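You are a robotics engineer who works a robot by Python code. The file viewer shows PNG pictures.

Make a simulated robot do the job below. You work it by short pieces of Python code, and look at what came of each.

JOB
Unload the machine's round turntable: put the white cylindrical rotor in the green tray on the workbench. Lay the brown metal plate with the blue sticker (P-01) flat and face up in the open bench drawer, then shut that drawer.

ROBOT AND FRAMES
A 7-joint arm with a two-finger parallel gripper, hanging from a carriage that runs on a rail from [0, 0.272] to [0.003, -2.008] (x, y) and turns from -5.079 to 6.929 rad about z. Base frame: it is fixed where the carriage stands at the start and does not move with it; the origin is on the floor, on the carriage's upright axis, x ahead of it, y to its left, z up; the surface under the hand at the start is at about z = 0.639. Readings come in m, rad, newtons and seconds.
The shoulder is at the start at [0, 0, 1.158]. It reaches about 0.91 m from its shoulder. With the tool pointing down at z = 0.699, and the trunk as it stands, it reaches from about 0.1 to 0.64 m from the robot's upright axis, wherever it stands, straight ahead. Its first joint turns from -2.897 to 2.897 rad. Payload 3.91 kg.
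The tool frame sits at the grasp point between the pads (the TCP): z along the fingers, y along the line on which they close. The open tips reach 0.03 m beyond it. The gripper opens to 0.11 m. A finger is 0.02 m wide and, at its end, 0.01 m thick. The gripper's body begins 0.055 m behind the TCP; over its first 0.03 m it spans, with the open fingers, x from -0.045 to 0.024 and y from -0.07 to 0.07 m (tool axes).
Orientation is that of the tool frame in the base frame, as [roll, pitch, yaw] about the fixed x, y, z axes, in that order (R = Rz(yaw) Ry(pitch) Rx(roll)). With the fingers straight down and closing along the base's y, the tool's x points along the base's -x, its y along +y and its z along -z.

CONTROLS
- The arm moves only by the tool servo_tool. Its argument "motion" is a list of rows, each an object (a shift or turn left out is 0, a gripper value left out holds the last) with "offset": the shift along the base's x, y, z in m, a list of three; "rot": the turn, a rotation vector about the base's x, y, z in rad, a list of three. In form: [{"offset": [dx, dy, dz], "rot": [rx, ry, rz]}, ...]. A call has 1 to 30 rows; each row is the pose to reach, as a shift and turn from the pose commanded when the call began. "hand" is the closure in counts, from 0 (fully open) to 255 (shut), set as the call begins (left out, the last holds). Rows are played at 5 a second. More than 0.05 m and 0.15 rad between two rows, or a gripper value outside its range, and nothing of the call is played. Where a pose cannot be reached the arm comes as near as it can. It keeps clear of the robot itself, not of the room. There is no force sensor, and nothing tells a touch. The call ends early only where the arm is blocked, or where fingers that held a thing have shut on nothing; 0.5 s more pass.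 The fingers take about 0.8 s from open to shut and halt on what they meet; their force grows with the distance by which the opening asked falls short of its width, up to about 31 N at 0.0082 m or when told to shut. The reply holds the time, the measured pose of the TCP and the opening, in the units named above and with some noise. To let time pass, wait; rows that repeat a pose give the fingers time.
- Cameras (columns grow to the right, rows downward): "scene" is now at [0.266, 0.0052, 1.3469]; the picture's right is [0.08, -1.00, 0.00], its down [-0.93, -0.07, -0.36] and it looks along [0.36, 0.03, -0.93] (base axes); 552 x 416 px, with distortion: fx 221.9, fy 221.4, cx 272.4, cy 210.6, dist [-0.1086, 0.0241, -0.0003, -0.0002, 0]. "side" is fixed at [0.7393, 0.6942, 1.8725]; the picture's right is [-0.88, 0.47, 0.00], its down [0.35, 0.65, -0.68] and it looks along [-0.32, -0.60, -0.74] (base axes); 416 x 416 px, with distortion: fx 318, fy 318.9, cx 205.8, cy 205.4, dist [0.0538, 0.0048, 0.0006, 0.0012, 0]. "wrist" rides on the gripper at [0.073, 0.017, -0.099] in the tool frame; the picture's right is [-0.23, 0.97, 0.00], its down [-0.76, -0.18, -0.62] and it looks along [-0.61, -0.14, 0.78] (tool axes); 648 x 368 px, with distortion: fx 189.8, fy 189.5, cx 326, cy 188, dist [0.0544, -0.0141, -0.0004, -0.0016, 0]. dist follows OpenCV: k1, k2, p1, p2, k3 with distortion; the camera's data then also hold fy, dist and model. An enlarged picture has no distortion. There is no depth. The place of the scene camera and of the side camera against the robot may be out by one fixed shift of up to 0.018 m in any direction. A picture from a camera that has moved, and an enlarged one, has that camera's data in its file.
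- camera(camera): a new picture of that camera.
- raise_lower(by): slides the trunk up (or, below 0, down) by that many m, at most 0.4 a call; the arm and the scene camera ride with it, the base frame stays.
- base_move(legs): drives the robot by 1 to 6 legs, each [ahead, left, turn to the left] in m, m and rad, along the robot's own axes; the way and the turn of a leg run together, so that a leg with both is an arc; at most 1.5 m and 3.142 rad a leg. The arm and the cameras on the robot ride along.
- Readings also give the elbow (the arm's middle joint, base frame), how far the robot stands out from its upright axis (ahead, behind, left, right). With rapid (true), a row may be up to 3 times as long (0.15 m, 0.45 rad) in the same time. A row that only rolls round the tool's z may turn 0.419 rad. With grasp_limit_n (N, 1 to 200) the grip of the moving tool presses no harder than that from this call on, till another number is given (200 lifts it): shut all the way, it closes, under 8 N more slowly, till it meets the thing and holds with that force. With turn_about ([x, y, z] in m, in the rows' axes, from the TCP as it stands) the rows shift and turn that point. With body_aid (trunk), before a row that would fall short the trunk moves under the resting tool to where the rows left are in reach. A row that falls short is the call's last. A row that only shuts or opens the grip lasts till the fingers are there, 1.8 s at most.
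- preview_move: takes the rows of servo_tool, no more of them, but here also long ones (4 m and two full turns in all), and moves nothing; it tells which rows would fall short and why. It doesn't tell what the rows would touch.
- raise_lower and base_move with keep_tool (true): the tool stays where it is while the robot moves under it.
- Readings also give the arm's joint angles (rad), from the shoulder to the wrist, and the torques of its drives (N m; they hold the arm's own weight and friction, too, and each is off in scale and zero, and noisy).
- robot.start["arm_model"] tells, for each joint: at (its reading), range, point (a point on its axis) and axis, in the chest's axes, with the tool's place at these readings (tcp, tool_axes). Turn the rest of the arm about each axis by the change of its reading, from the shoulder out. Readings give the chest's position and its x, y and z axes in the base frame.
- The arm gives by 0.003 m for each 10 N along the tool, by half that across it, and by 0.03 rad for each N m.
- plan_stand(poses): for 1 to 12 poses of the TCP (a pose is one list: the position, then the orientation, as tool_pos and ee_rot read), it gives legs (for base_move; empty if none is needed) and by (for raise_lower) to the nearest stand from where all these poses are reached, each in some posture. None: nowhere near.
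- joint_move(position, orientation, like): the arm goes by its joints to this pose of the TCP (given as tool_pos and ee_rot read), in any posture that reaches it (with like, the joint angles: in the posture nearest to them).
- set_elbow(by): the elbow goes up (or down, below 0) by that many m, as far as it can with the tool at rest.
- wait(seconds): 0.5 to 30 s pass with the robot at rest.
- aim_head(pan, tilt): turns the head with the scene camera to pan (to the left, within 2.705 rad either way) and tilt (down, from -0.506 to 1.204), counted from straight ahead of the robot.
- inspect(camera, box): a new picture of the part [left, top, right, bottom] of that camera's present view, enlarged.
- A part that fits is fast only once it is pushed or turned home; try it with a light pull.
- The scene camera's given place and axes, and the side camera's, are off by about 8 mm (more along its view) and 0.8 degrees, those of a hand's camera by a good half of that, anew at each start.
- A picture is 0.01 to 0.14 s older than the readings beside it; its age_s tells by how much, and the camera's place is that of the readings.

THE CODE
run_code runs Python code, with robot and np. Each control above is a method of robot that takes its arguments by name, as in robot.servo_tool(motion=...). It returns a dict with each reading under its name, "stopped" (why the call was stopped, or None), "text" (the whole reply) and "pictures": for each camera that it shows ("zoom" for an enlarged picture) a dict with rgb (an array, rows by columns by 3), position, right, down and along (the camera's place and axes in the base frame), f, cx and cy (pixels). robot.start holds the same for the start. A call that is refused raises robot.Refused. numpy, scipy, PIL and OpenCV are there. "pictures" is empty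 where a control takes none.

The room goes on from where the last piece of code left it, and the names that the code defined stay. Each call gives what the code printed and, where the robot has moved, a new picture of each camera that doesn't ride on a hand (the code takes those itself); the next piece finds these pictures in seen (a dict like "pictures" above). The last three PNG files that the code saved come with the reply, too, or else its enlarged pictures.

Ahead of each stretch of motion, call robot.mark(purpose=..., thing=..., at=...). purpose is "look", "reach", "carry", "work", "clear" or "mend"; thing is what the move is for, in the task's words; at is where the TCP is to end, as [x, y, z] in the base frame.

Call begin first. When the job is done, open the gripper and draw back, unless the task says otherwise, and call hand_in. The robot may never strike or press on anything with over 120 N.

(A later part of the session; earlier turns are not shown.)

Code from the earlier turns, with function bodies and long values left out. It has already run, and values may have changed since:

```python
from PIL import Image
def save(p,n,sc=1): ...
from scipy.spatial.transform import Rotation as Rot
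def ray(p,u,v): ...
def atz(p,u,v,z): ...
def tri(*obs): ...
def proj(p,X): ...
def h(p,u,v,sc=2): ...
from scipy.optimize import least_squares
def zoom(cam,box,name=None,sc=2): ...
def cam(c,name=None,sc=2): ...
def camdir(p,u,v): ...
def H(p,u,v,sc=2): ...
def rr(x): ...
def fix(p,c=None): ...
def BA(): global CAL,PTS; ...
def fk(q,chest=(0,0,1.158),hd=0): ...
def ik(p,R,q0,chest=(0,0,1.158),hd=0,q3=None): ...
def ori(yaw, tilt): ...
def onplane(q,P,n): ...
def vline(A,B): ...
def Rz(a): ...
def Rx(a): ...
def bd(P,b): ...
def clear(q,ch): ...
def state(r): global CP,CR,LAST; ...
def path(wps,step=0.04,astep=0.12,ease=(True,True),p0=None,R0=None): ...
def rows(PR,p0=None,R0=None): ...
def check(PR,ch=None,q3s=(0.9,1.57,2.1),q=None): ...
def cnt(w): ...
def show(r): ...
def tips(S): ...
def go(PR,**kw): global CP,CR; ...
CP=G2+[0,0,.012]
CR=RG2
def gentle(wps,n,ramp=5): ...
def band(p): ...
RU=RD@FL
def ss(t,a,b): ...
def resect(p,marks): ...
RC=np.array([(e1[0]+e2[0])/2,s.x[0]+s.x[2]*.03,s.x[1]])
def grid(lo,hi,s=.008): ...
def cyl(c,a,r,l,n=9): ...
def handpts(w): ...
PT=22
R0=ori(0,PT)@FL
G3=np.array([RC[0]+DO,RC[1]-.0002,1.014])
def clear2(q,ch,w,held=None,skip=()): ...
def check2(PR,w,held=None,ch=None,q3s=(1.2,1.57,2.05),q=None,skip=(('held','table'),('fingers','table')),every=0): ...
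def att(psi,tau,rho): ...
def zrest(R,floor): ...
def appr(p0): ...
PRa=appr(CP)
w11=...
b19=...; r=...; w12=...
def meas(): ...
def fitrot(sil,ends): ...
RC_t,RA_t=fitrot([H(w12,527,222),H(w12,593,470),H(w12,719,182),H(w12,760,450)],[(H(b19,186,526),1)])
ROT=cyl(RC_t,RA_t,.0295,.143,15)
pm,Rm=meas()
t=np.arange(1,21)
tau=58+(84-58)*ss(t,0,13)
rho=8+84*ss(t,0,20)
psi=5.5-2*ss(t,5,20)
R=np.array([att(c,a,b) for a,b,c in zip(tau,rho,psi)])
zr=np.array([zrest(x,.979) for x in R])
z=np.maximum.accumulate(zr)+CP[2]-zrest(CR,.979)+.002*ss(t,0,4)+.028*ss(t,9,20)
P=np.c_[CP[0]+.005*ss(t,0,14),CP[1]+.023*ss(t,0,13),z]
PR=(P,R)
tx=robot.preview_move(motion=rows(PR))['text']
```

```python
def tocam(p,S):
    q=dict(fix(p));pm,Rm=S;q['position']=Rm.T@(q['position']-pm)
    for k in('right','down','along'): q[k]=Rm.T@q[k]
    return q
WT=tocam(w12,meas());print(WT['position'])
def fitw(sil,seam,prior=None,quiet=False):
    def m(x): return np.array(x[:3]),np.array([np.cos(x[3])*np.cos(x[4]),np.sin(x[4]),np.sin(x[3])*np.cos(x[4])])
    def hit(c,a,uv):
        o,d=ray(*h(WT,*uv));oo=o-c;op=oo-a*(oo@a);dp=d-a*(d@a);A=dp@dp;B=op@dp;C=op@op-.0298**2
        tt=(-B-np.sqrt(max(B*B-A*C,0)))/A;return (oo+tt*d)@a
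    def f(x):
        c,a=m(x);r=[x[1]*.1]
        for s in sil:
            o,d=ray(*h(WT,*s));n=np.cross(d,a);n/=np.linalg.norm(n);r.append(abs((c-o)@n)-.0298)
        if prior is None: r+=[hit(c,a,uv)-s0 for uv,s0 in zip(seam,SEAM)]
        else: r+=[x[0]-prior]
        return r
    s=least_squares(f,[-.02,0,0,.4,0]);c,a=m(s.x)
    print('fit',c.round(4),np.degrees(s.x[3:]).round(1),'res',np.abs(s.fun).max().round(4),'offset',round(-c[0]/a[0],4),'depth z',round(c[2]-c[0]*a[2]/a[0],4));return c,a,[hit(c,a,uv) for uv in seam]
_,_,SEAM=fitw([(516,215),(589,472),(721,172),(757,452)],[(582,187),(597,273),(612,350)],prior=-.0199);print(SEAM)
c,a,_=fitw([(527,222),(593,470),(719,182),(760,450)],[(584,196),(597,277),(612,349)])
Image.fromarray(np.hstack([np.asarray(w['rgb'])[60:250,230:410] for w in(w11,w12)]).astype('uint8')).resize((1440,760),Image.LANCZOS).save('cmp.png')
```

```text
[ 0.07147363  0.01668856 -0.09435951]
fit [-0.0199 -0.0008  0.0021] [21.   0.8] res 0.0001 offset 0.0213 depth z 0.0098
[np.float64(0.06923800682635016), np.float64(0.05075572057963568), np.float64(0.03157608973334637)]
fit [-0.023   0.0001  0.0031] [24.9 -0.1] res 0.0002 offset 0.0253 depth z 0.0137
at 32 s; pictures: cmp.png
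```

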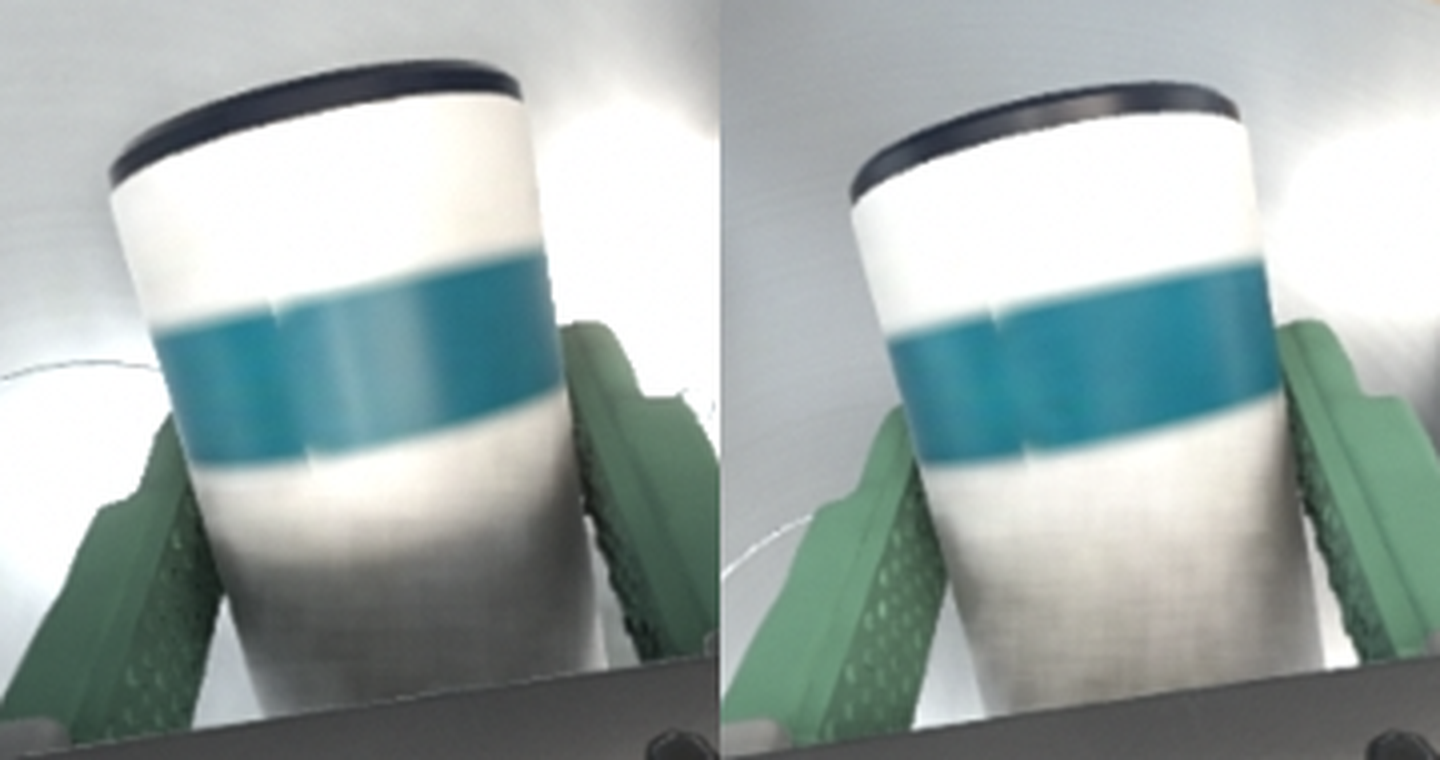

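```python
RC_t,RA_t=c*[1,0,1],a*[1,0,1];ROT=cyl(RC_t,RA_t,.0295,.143,15)
def lowpt(R,c,a):
    aw=R@a;d=np.array([0,0,-1.])+aw*aw[2];d/=np.linalg.norm(d);return R@c-.0715*aw*np.sign(aw[2])+.0295*d
E=CP+lowpt(CR,RC_t,RA_t);print('edge',E)
t=np.arange(1,16)
tau=58+(86-58)*ss(t,0,10);rho=8+0*t;psi=5.5-2*ss(t,0,10);k=ss(t,7,15)
nt=np.array([RA_t[2],0,-RA_t[0]])
R=np.array([att(c_,a_,b_) for a_,b_,c_ in zip(tau,rho,psi)])
P=np.array([E-lowpt(x,RC_t+kk*(.018*RA_t+.0055*nt),RA_t) for x,kk in zip(R,k)]);PR=(P,R);print(P.round(3))
check2(PR,.06,ROT)
tx=robot.preview_move(motion=rows(PR))['text'];print(tx)
worst=min(clear2(ik(P[-1],R[-1],np.array(LAST['joint angles']),LAST['chest position'],q3=q3)[0],LAST['chest position'],.06,None)[0][0] for q3 in(1.2,1.6,2))
if tx.startswith('every') and worst>.012:
    robot.mark(purpose='mend',thing='white cylindrical rotor',at=P[-1].tolist())
    r=go(PR);w13=cam('wrist','w13.png');b20=zoom('side',[200,250,310,360],'b20.png');a20=zoom('scene',[240,170,380,290],'a20.png')
```

```text
edge [0.45814891 0.40591374 0.97837793]
[[0.509 0.421 1.063]
 [0.506 0.42  1.065]
 [0.502 0.419 1.068]
 [0.496 0.418 1.07 ]
 [0.489 0.417 1.073]
 [0.482 0.415 1.075]
 [0.476 0.414 1.077]
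 [0.47  0.413 1.077]
 [0.467 0.412 1.075]
 [0.465 0.411 1.072]
 [0.464 0.411 1.069]
 [0.463 0.41  1.065]
 [0.463 0.41  1.062]
 [0.462 0.409 1.06 ]
 [0.462 0.409 1.06 ]]
q3 1.2 err 0.0 [-1.75  1.1   1.2   1.4   1.13  0.54  0.81] [((0.008, 14), ('body', 'fixL')), ((0.009, 13), ('held', 'plate')), ((0.02, 13), ('fore', 'plate')), ((0.025, 14), ('box', 'plate')), ((0.029, 14), ('wrist', 'plate'))]
q3 1.57 err 0.0 [-1.8   1.38  1.57  1.4   0.31  0.34  1.33] [((0.008, 14), ('body', 'fixL')), ((0.009, 13), ('held', 'plate')), ((0.025, 14), ('box', 'plate')), ((0.029, 14), ('wrist', 'plate')), ((0.03, 12), ('held', 'fixbase'))]
q3 2.05 err 0.0 [-1.71  1.75  2.05  1.4  -1.03  0.5   2.27] [((0.008, 14), ('body', 'fixL')), ((0.009, 13), ('held', 'plate')), ((0.025, 14), ('box', 'plate')), ((0.029, 14), ('wrist', 'plate')), ((0.03, 12), ('held', 'fixbase'))]
every row is in reach
at 32 s; pictures: scene, side
```

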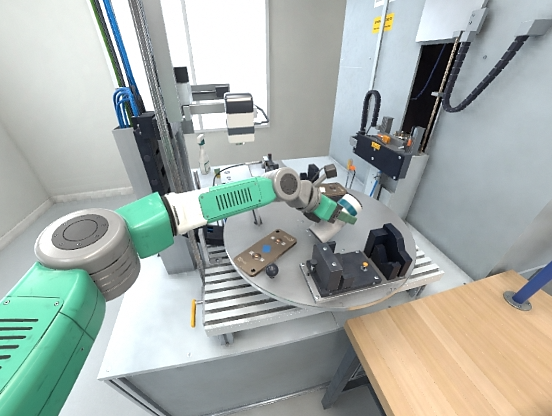

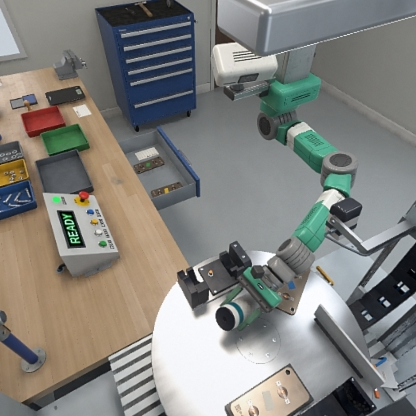

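```python
t=np.arange(1,16)
tau=58+(85-58)*ss(t,0,10);rho=8+4*ss(t,0,10);psi=5.5-5*ss(t,0,10);k=ss(t,8,15)
R=np.array([att(c_,a_,b_) for a_,b_,c_ in zip(tau,rho,psi)])
P=np.array([E-lowpt(x,RC_t+kk*(.018*RA_t+.0055*nt),RA_t) for x,kk in zip(R,k)])+np.outer(ss(t,1,10),[.02,.012,0]);PR=(P,R);print(P[-1].round(3))
check2(PR,.06,ROT)
tx=robot.preview_move(motion=rows(PR))['text'];print(tx)
worst=min(clear2(ik(P[-1],R[-1],np.array(LAST['joint angles']),LAST['chest position'],q3=q3)[0],LAST['chest position'],.06,None)[0][0] for q3 in(1.2,1.6,2))
if tx.startswith('every') and worst>.012:
    robot.mark(purpose='mend',thing='white cylindrical rotor',at=P[-1].tolist())
    r=go(PR);w13=cam('wrist','w13.png');b20=zoom('side',[200,250,310,360],'b20.png');a20=zoom('scene',[240,170,380,290],'a20.png')
```

```text
[0.485 0.423 1.059]
q3 1.2 err 0.0 [-1.65  1.17  1.2   1.22  0.95  0.6   0.9 ] [((0.023, 14), ('fore', 'plate')), ((0.024, 0), ('body', 'fixL')), ((0.027, 14), ('box', 'plate')), ((0.029, 12), ('wrist', 'divider')), ((0.03, 13), ('held', 'plate'))]
q3 1.57 err 0.0 [-1.7   1.41  1.57  1.22  0.24  0.46  1.31] [((0.024, 0), ('body', 'fixL')), ((0.027, 14), ('box', 'plate')), ((0.029, 12), ('wrist', 'divider')), ((0.03, 13), ('held', 'plate')), ((0.032, 12), ('fore', 'divider'))]
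q3 2.05 err 0.0 [-1.62  1.72  2.05  1.22 -0.82  0.56  1.97] [((0.024, 0), ('body', 'fixL')), ((0.027, 14), ('box', 'plate')), ((0.029, 12), ('wrist', 'divider')), ((0.03, 13), ('held', 'plate')), ((0.032, 12), ('fore', 'divider'))]
every row is in reach
{'stopped': None, 'time': 34.8, 'tool_pos': [0.491, 0.4263, 1.0756], 'ee_rot': [1.936, -1.352, 1.229], 'gripper_width': 0.0596, 'joint angles': [-1.669, 1.25, 1.295, 1.229, 0.798, 0.541, 0.951], 'joint torques': [-2.28, 13.13, -0.21, 1.2, 0.8, 1.16, -0.27], 'elbow': [0.0031, 0.2201, 1.0561], 'chest position': [0.0025, -0.1195, 1.1577], 'robot x, y, heading': [0.0019, -0.1208, 0.003]}
err [0.006  0.0028 0.0163] [ 0.0048 -0.0096  0.0063]
at 35 s; pictures: scene, side, w13.png, b20.png, a20.png
```

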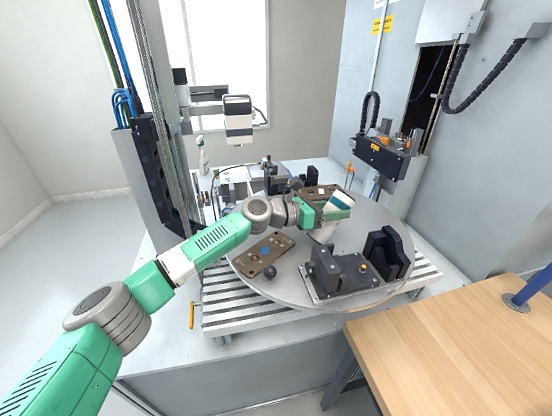

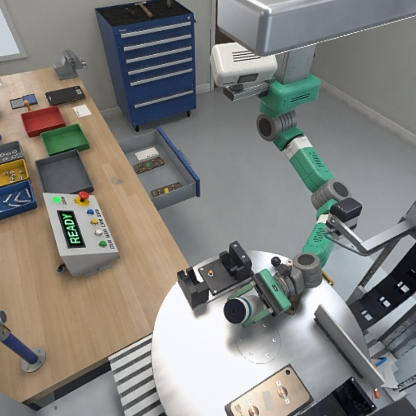

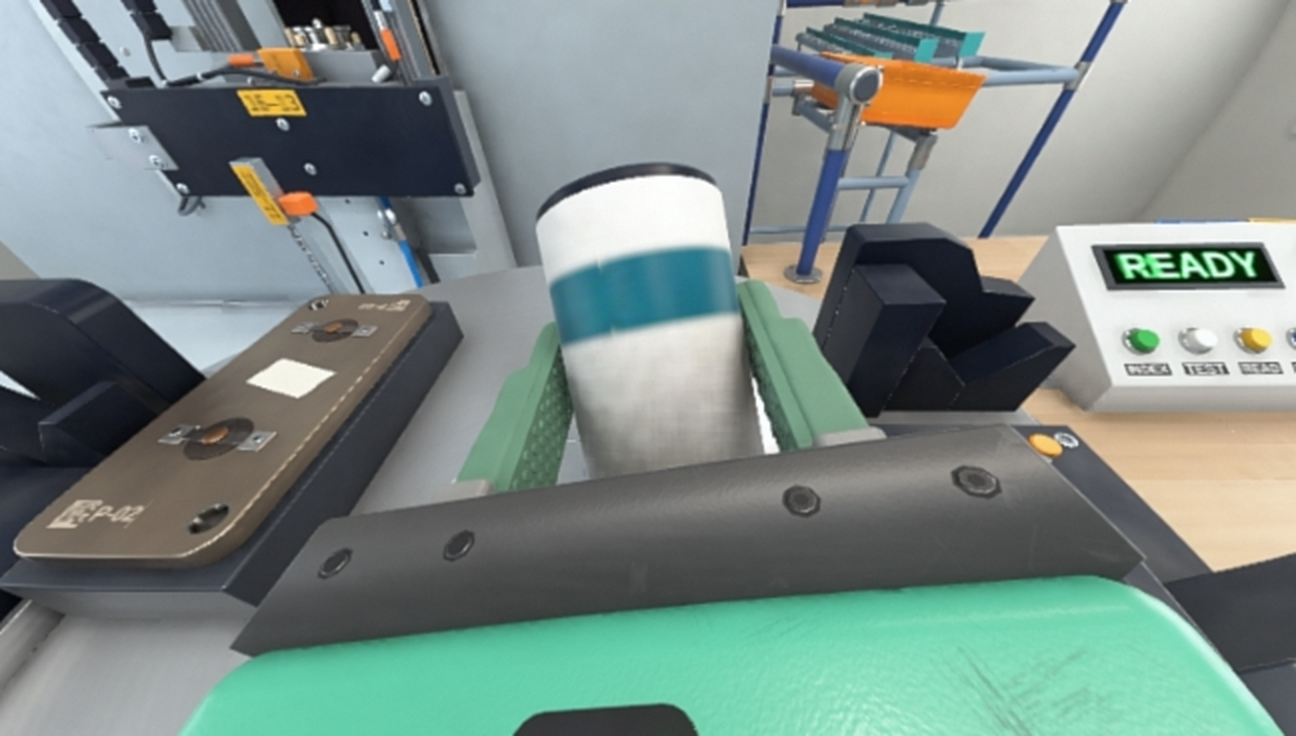

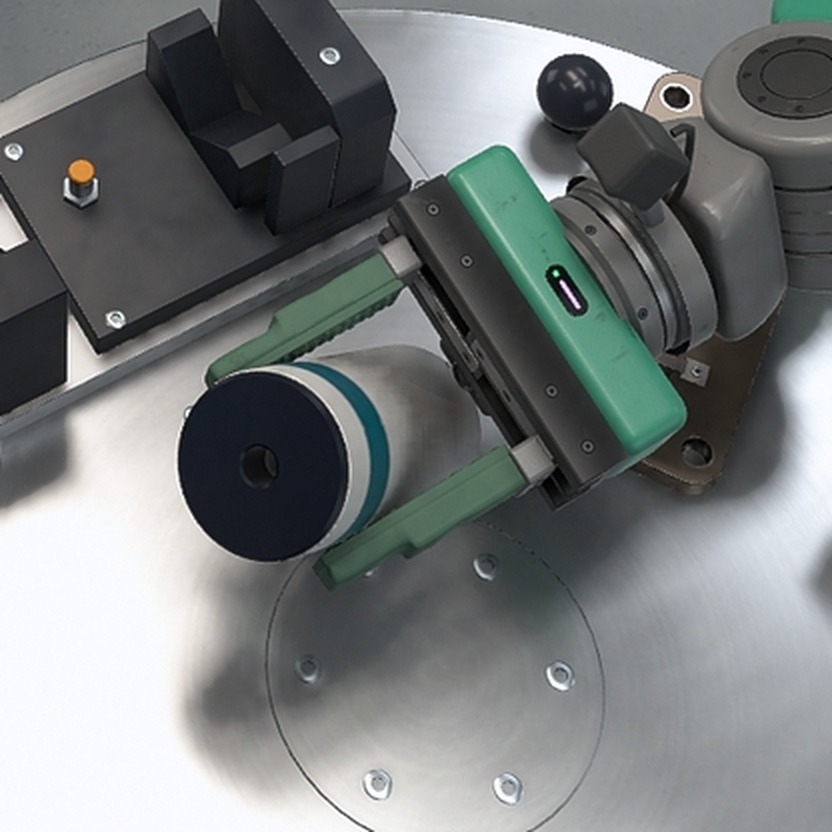

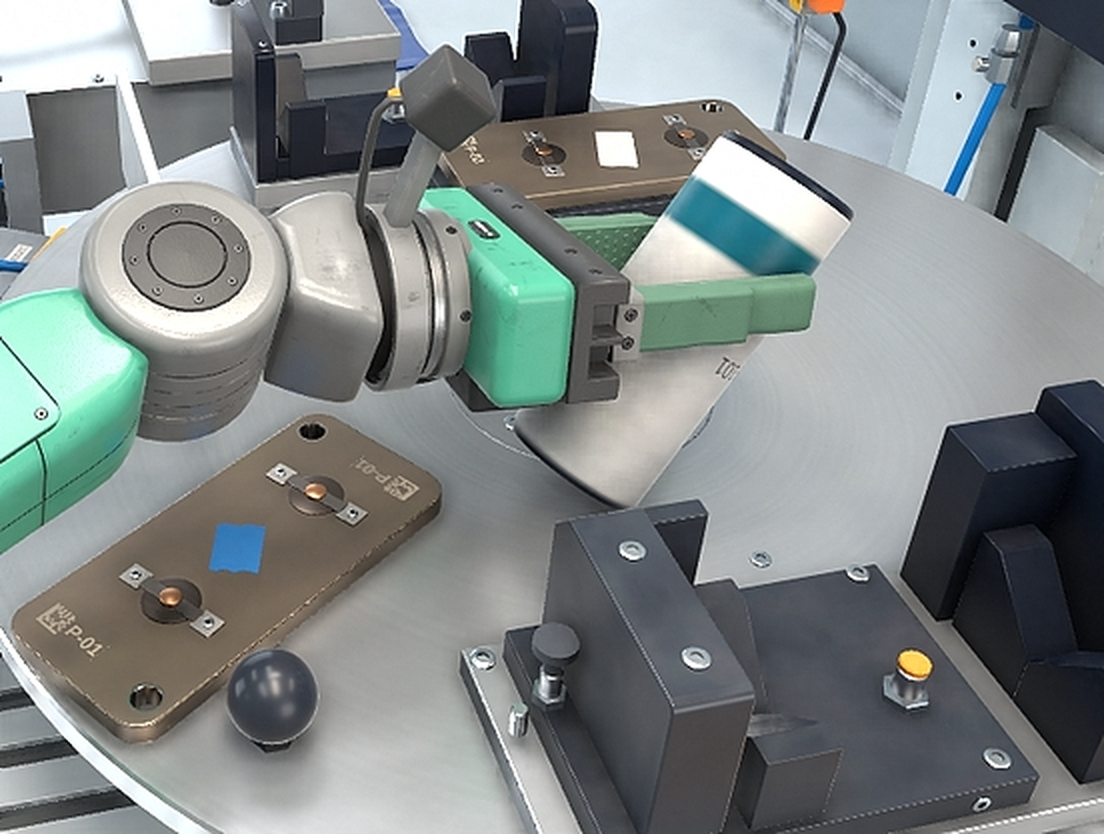

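```python
c,a,_=fitw([(536,228),(588,472),(723,195),(763,452)],[(588,189),(600,264),(614,332)])
pm,Rm=meas();print('edge',pm+lowpt(Rm,c,a),'planned',E+[.02,.012,0],'incl',np.degrees(np.arcsin((Rm@a)[2])),'com',pm+Rm@c,'pad',pm+Rm@[0,0,c[2]-c[0]*a[2]/a[0]])
fitrot([H(w13,536,228),H(w13,588,472),H(w13,723,195),H(w13,763,452)],[(H(b20,259,466),1)])
def lever(q,ch):
    p,R,P,A=fk(np.array(q),ch);return np.array([np.cross(p-P[i],[0,0,1])@A[i] for i in range(7)]),np.array([[np.cross(X-P[i],[0,0,1])@A[i]*(i<=m) for X,m in((P[3],2),(P[5],4),(p,6))] for i in range(7)])
free=[([0.237,2.04,1.286,1.11,1.241,2.011,1.651],[2.07,19.8,-5.9,.54,-.27,.04,-.36]),([-1.143,1.857,1.531,0.812,1.588,1.728,0.346],[2.23,23.78,-5.07,0.88,0.04,-0.09,-0.37]),([-1.168,1.691,1.604,0.834,1.655,1.559,0.34],[2.04,24.47,-5.18,1.52,-0.03,-0.09,-0.4]),([-1.11,1.85,1.55,0.747,1.588,1.714,0.38],[2.25,24.24,-4.6,0.91,-0.01,-0.03,-0.33]),([-0.937,1.672,1.681,0.274,1.447,1.632,0.667],[1.86,26.99,-2.17,0.97,-0.22,0.03,-0.36]),([-0.99,1.927,1.984,0.511,1.044,1.695,0.548],[1.94,25.24,-2.89,-0.96,-0.26,0.01,-0.37]),([-1.185,1.731,1.868,0.618,1.005,1.225,0.653],[2.02,26.35,-4.71,-0.23,-0.54,-0.22,-0.34])]
A_=np.concatenate([np.c_[lever(q,(0,0,0))[1],np.eye(7)] for q,_ in free]);b_=np.concatenate([t_ for _,t_ in free]);GM=np.linalg.lstsq(A_,b_,rcond=None)[0];print(GM.round(2),np.std(A_@GM-b_))
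def force(q,tq):
    p,R,P,A=fk(np.array(q),(0,0,0));J=np.array([np.cross(A[i],p-P[i]) for i in range(7)])
    d=np.array(tq)-np.c_[lever(q,(0,0,0))[1],np.eye(7)]@GM;F=np.linalg.lstsq(J,d,rcond=None)[0];return F.round(1),(d-J@F).round(2)
print('air',force([-0.895,1.714,1.602,0.199,1.517,1.702,0.696],[1.88,46.41,-2.91,1.01,-0.36,0.0,-0.33]))
print('tipped',force([-1.574,1.681,1.696,1.178,0.922,0.571,0.468],[3.54,33.07,-17.84,0.14,-2.12,-2.7,-0.55]))
print('now',force(LAST['joint angles'],LAST['joint torques']))
```

```text
fit [-0.0214  0.0004 -0.0007] [32.8  0.3] res 0.0008 offset 0.0254 depth z 0.013
edge [0.46777282 0.41541388 0.98067697] planned [0.47814891 0.41791374 0.97837793] incl 51.19978356429263 com [0.48871727 0.42150427 1.05488437] pad [0.50400048 0.42650062 1.07458906]
fit [-0.0248  0.0003 -0.0016] [32.7  0.4] 0.0005
[42.32 14.87  5.18  2.06 -2.38  1.35  2.1  -0.24  0.03 -0.36] 0.17890010022209726
air (array([-0.4,  0.3, 28.7]), array([ 0.16,  0.04,  0.5 , -0.2 , -0.25, -0.02,  0.03]))
tipped (array([ 0.8, -1.8, 18.9]), array([ 0.12, -0.12, -0.18, -0.38, -0.41,  0.54, -0.19]))
now (array([-10. ,  -2.1, -16.6]), array([ 0.05, -0.77, -0.65,  0.12, -0.06, -0.24,  0.09]))
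at 35 s; pictures: none, as the robot has not moved
```

```python
E=pm+lowpt(Rm,c,a)
ang=np.radians(22);a2_=np.array([np.cos(ang),0,np.sin(ang)]);c2=np.array([0,0,.009])-.008*a2_
tgt=E-lowpt(Rm,c2,a2_);d=tgt-pm;print(tgt,d)
d=d+[.002,0,0]
t=np.arange(1,11)
P=CP+np.outer(ss(t,0,8),d*[1,1,0])+np.outer(ss(t,2,10),d*[0,0,1]);PR=(P,np.array([CR]*10))
check2((P+pm-CP,PR[1]),.06,None,q3s=(1.1,1.3,1.7))
tx=robot.preview_move(motion=rows(PR))['text'];print(tx)
if tx.startswith('every'):
    robot.mark(purpose='mend',thing='white cylindrical rotor',at=tgt.tolist())
    r=go(PR,grasp_limit_n=17);print(force(LAST['joint angles'],LAST['joint torques']))
    w14=cam('wrist','w14.png');b21=zoom('side',[200,250,310,360],'b21.png');a21=zoom('scene',[200,170,370,300],'a21.png')
```

```text
[0.47022438 0.42033747 1.06524586] [-0.02077562 -0.00596253 -0.01035414]
q3 1.1 err 0.0 [-1.67  1.1   1.1   1.29  1.12  0.67  0.79] [((0.023, 6), ('body', 'fixL')), ((0.023, 9), ('fore', 'plate')), ((0.032, 8), ('box', 'plate')), ((0.033, 0), ('wrist', 'divider')), ((0.033, 9), ('fore', 'table'))]
q3 1.3 err 0.0 [-1.72  1.23  1.3   1.29  0.83  0.56  0.93] [((0.023, 6), ('body', 'fixL')), ((0.032, 8), ('box', 'plate')), ((0.033, 0), ('wrist', 'divider')), ((0.033, 8), ('fore', 'plate')), ((0.036, 0), ('fore', 'divider'))]
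q3 1.7 err 0.0 [-1.75  1.51  1.7   1.29 -0.07  0.44  1.51] [((0.023, 6), ('body', 'fixL')), ((0.032, 8), ('box', 'plate')), ((0.033, 0), ('wrist', 'divider')), ((0.036, 0), ('fore', 'divider')), ((0.038, 9), ('wrist', 'plate'))]
every row is in reach
{'stopped': None, 'time': 37.3, 'tool_pos': [0.4686, 0.4194, 1.0634], 'ee_rot': [1.994, -1.336, 1.167], 'gripper_width': 0.0596, 'joint angles': [-1.735, 1.236, 1.326, 1.297, 0.812, 0.546, 0.927], 'joint torques': [-1.28, 14.36, -1.19, 2.09, 0.71, 0.7, -0.1], 'elbow': [-0.0189, 0.2209, 1.0507], 'chest position': [0.0012, -0.1187, 1.1587], 'robot x, y, heading': [0.0019, -0.1208, 0.003]}
err [0.0024 0.0019 0.0144] [-0.0054  0.0084  0.0008]
(array([ -7.7,  -1.8, -14.1]), array([-0.04, -0.72, -0.47,  0.27,  0.09, -0.47,  0.26]))
at 37 s; pictures: scene, side, w14.png, b21.png, a21.png
```

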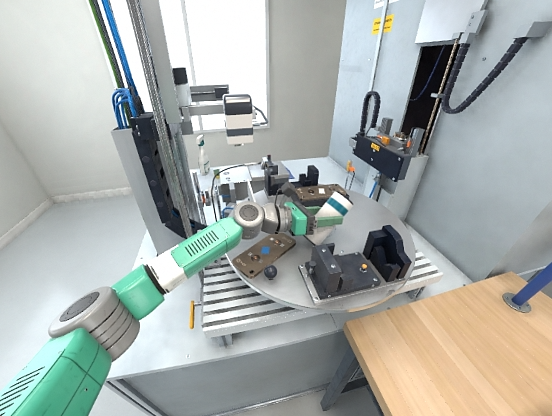

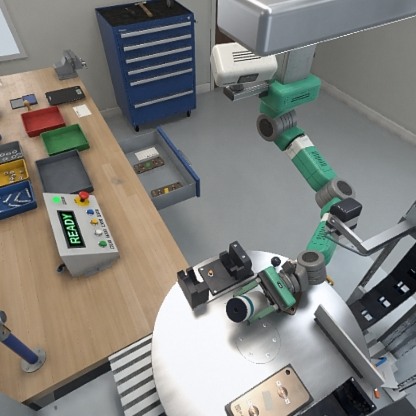

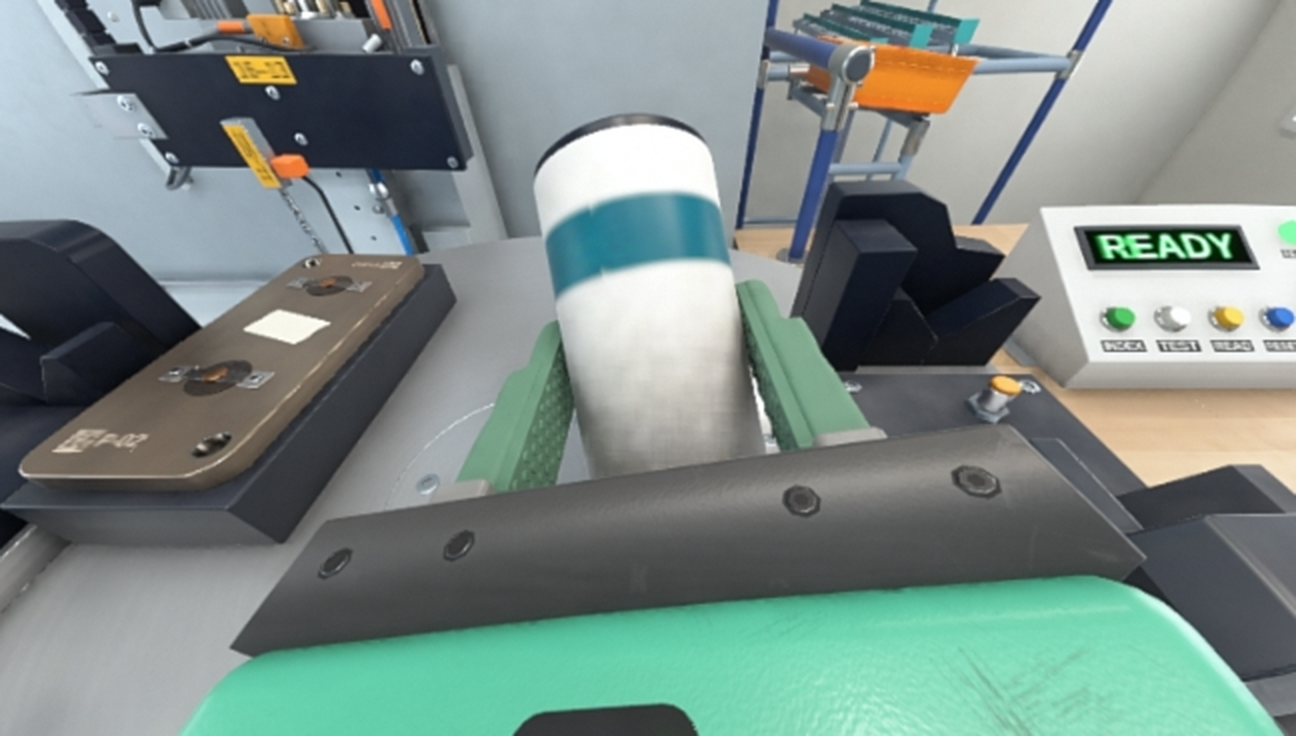

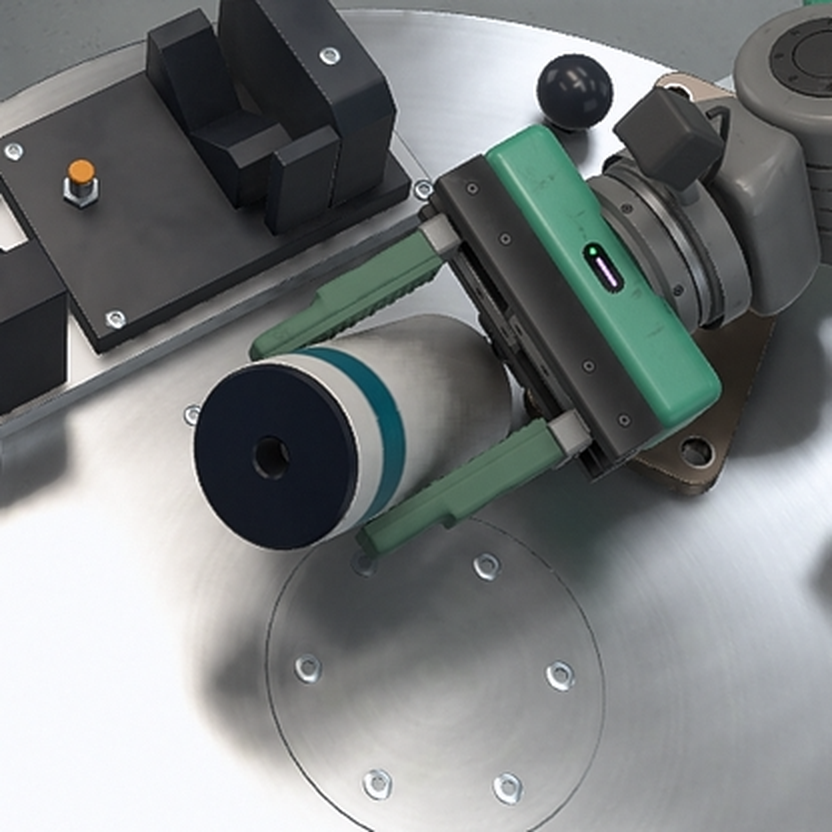

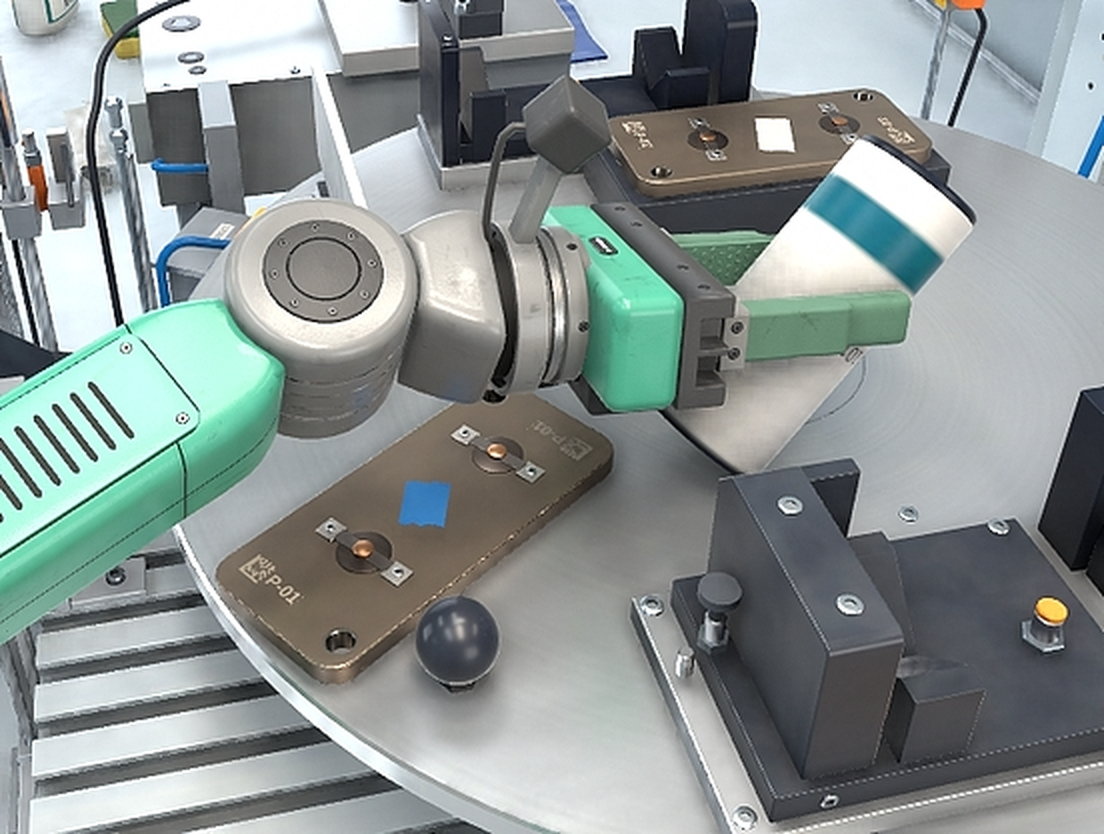

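```python
c,a,_=fitw([(534,185),(591,472),(714,160),(762,452)],[(582,139),(591,209),(604,274)])
pm,Rm=meas();print('edge',pm+lowpt(Rm,c,a),'incl',np.degrees(np.arcsin((Rm@a)[2])),'com',pm+Rm@c)
fitrot([H(w14,534,185),H(w14,591,472),H(w14,714,160),H(w14,762,452)],[(H(b21,272,456),1)])
from scipy.optimize import linprog
def margin(R,c,a,table=False,N=31,mu=.47,W=28.7,hw=.009,mut=.2,slide=None):
    # largest multiple of the weight that the grip can hold (tool frame)
    g=R.T@[0,0,-1.];cols=[];ns=[]
    for sy in(-1,1):
        for sx in(-hw,hw):
            p=c+a*(sx-c[0])/a[0]+[0,sy*.03,0]
            for th in np.linspace(0,2*np.pi,24,endpoint=False):
                f=np.array([mu*np.cos(th),-sy,mu*np.sin(th)]);cols.append(np.r_[f,np.cross(p-c,f)]);ns.append(1)
    if table:
        p=R.T@lowpt(R,c,a);f=R.T@(np.array([0,0,1.])-(0 if slide is None else mut*slide/np.linalg.norm(slide)));cols.append(np.r_[f,np.cross(p-c,f)]);ns.append(0)
    cols.append(np.r_[W*g,0,0,0]);ns.append(0)
    s=linprog(np.r_[np.zeros(len(cols)-1),-1],A_eq=np.vstack([np.array(cols).T,ns]),b_eq=np.r_[np.zeros(6),2*N],bounds=(0,200));return round(s.x[-1],2)
print('hanging',margin(RU,np.zeros(3),np.array([1.,0,0])))
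for tau_ in (75,85,95): print(tau_,[(rho_,margin(att(0,tau_,rho_),c,a),margin(att(0,tau_,rho_),c,a,True)) for rho_ in(12,25,40,55,70,80,90,100)])
```

```text
fit [-0.0111  0.0004  0.0106] [36.4  0. ] res 0.0008 offset 0.0138 depth z 0.0188
edge [0.45128904 0.40958144 0.97945206] incl 46.54811852507108 com [0.47811001 0.41673353 1.05164613]
fit [-0.0165 -0.0005  0.0084] [35.7  0. ] 0.0008
hanging 1.02
75 [(12, np.float64(0.87), np.float64(1.51)), (25, np.float64(0.86), np.float64(1.52)), (40, np.float64(0.89), np.float64(1.57)), (55, np.float64(0.98), np.float64(1.66)), (70, np.float64(1.14), np.float64(1.71)), (80, np.float64(1.31), np.float64(1.31)), (90, np.float64(1.53), np.float64(1.56)), (100, np.float64(1.82), np.float64(1.97))]
85 [(12, np.float64(0.9), np.float64(1.65)), (25, np.float64(0.9), np.float64(1.66)), (40, np.float64(0.93), np.float64(1.76)), (55, np.float64(1.04), np.float64(1.96)), (70, np.float64(1.23), np.float64(2.08)), (80, np.float64(1.46), np.float64(2.23)), (90, np.float64(1.85), np.float64(1.85)), (100, np.float64(2.06), np.float64(2.15))]
95 [(12, np.float64(0.94), np.float64(1.99)), (25, np.float64(0.95), np.float64(1.88)), (40, np.float64(1.01), np.float64(1.97)), (55, np.float64(1.13), np.float64(2.35)), (70, np.float64(1.34), np.float64(2.74)), (80, np.float64(1.6), np.float64(3.01)), (90, np.float64(1.7), np.float64(2.6)), (100, np.float64(1.59), np.float64(1.59))]
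at 37 s; pictures: none, as the robot has not moved
```

```python
RC_t=c*[1,0,1];RA_t=a*[1,0,1];ROT=cyl(RC_t,RA_t,.0295,.143,15)
E=pm+lowpt(Rm,RC_t,RA_t);err=pm-CP
t=np.arange(1,19)
tau=85+(36-85)*ss(t,1,16);rho=12*(1-ss(t,1,12));psi=.5*(1-ss(t,1,12))+4*np.sin(np.pi*ss(t,1,16))
R=np.array([att(c_,a_,b_) for a_,b_,c_ in zip(tau,rho,psi)])
end=np.array([.486,.414,1.009])-R[-1]@RC_t
z=np.array([E[2]-lowpt(x,RC_t,RA_t)[2] for x in R]);z0=E[2]-lowpt(CR,RC_t,RA_t)[2]
z=z+(CP[2]-z0)*(1-ss(t,0,4))-.007*ss(t,14,18)
P=CP+np.outer(ss(t,0,12),end-CP)+np.outer(np.sin(np.pi*ss(t,1,16)),[.022,0,0]);P[:,2]=z;PR=(P,R);print(P.round(3))
check2(PR,.06,ROT)
tx=robot.preview_move(motion=rows(PR))['text'];print(tx)
```

```text
[[0.467 0.417 1.051]
 [0.468 0.417 1.056]
 [0.472 0.417 1.061]
 [0.478 0.417 1.062]
 [0.485 0.416 1.061]
 [0.493 0.416 1.059]
 [0.5   0.415 1.056]
 [0.505 0.415 1.052]
 [0.507 0.415 1.048]
 [0.507 0.414 1.043]
 [0.504 0.414 1.038]
 [0.5   0.414 1.034]
 [0.495 0.414 1.029]
 [0.492 0.414 1.026]
 [0.49  0.414 1.023]
 [0.489 0.414 1.021]
 [0.489 0.414 1.019]
 [0.489 0.414 1.017]]
q3 1.2 err 0.0 [-1.43  1.42  1.2   1.02  1.61  1.24  0.49] [((0.015, 5), ('body', 'fixL')), ((0.016, 0), ('fore', 'plate')), ((0.017, 0), ('box', 'plate')), ((0.017, 0), ('held', 'plate')), ((0.024, 0), ('wrist', 'plate'))]
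q3 1.57 err 0.0 [-1.47  1.61  1.57  1.02  1.23  1.03  0.53] [((0.015, 5), ('body', 'fixL')), ((0.017, 0), ('box', 'plate')), ((0.017, 0), ('held', 'plate')), ((0.024, 0), ('wrist', 'plate')), ((0.026, 0), ('flange', 'plate'))]
q3 2.05 err 0.0 [-1.41  1.86  2.05  1.02  0.65  0.82  0.72] [((0.015, 5), ('body', 'fixL')), ((0.017, 0), ('box', 'plate')), ((0.017, 0), ('held', 'plate')), ((0.024, 0), ('wrist', 'plate')), ((0.026, 0), ('flange', 'plate'))]
every row is in reach
at 37 s; pictures: scene, side
```

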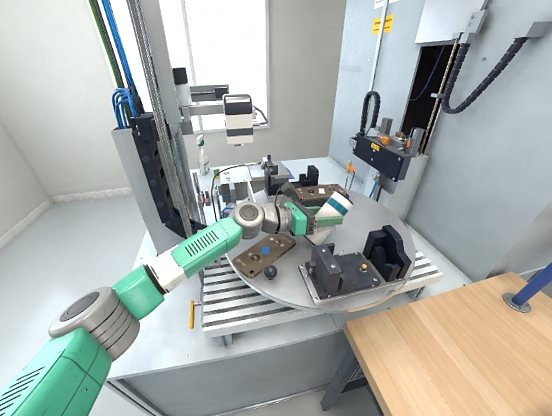

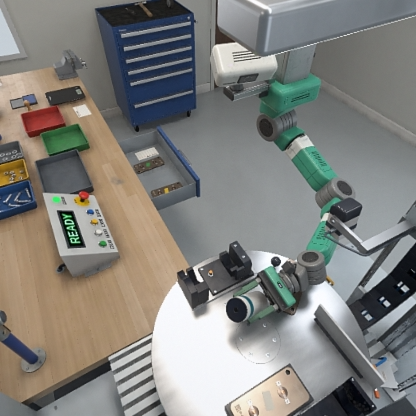

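```python
robot.mark(purpose='mend',thing='white cylindrical rotor',at=P[-1].tolist())
r=go(PR,grasp_limit_n=200);print(force(LAST['joint angles'],LAST['joint torques']))
w15=cam('wrist','w15.png');b22=zoom('side',[200,250,310,360],'b22.png');a22=zoom('scene',[270,180,400,280],'a22.png');a22['cam']='scene3'
```

```text
{'stopped': None, 'time': 40.9, 'tool_pos': [0.4883, 0.4125, 1.0264], 'ee_rot': [3.141, -0.633, 0.004], 'gripper_width': 0.0595, 'joint angles': [-1.457, 1.738, 1.777, 1.016, 0.984, 0.934, 0.588], 'joint torques': [-0.77, 27.86, -8.88, -1.37, -0.42, -1.03, -0.25], 'elbow': [0.0723, 0.2249, 1.2089], 'chest position': [-0.0002, -0.1212, 1.1592], 'robot x, y, heading': [0.0019, -0.1208, 0.003]}
err [-0.0005 -0.0015  0.0089] [-0.0005 -0.0047  0.0037]
(array([-3.9,  1.1,  6.7]), array([-0.22, -0.18, -0.25,  0.22,  0.02, -0.26,  0.11]))
at 41 s; pictures: scene, side, w15.png, b22.png, a22.png
```

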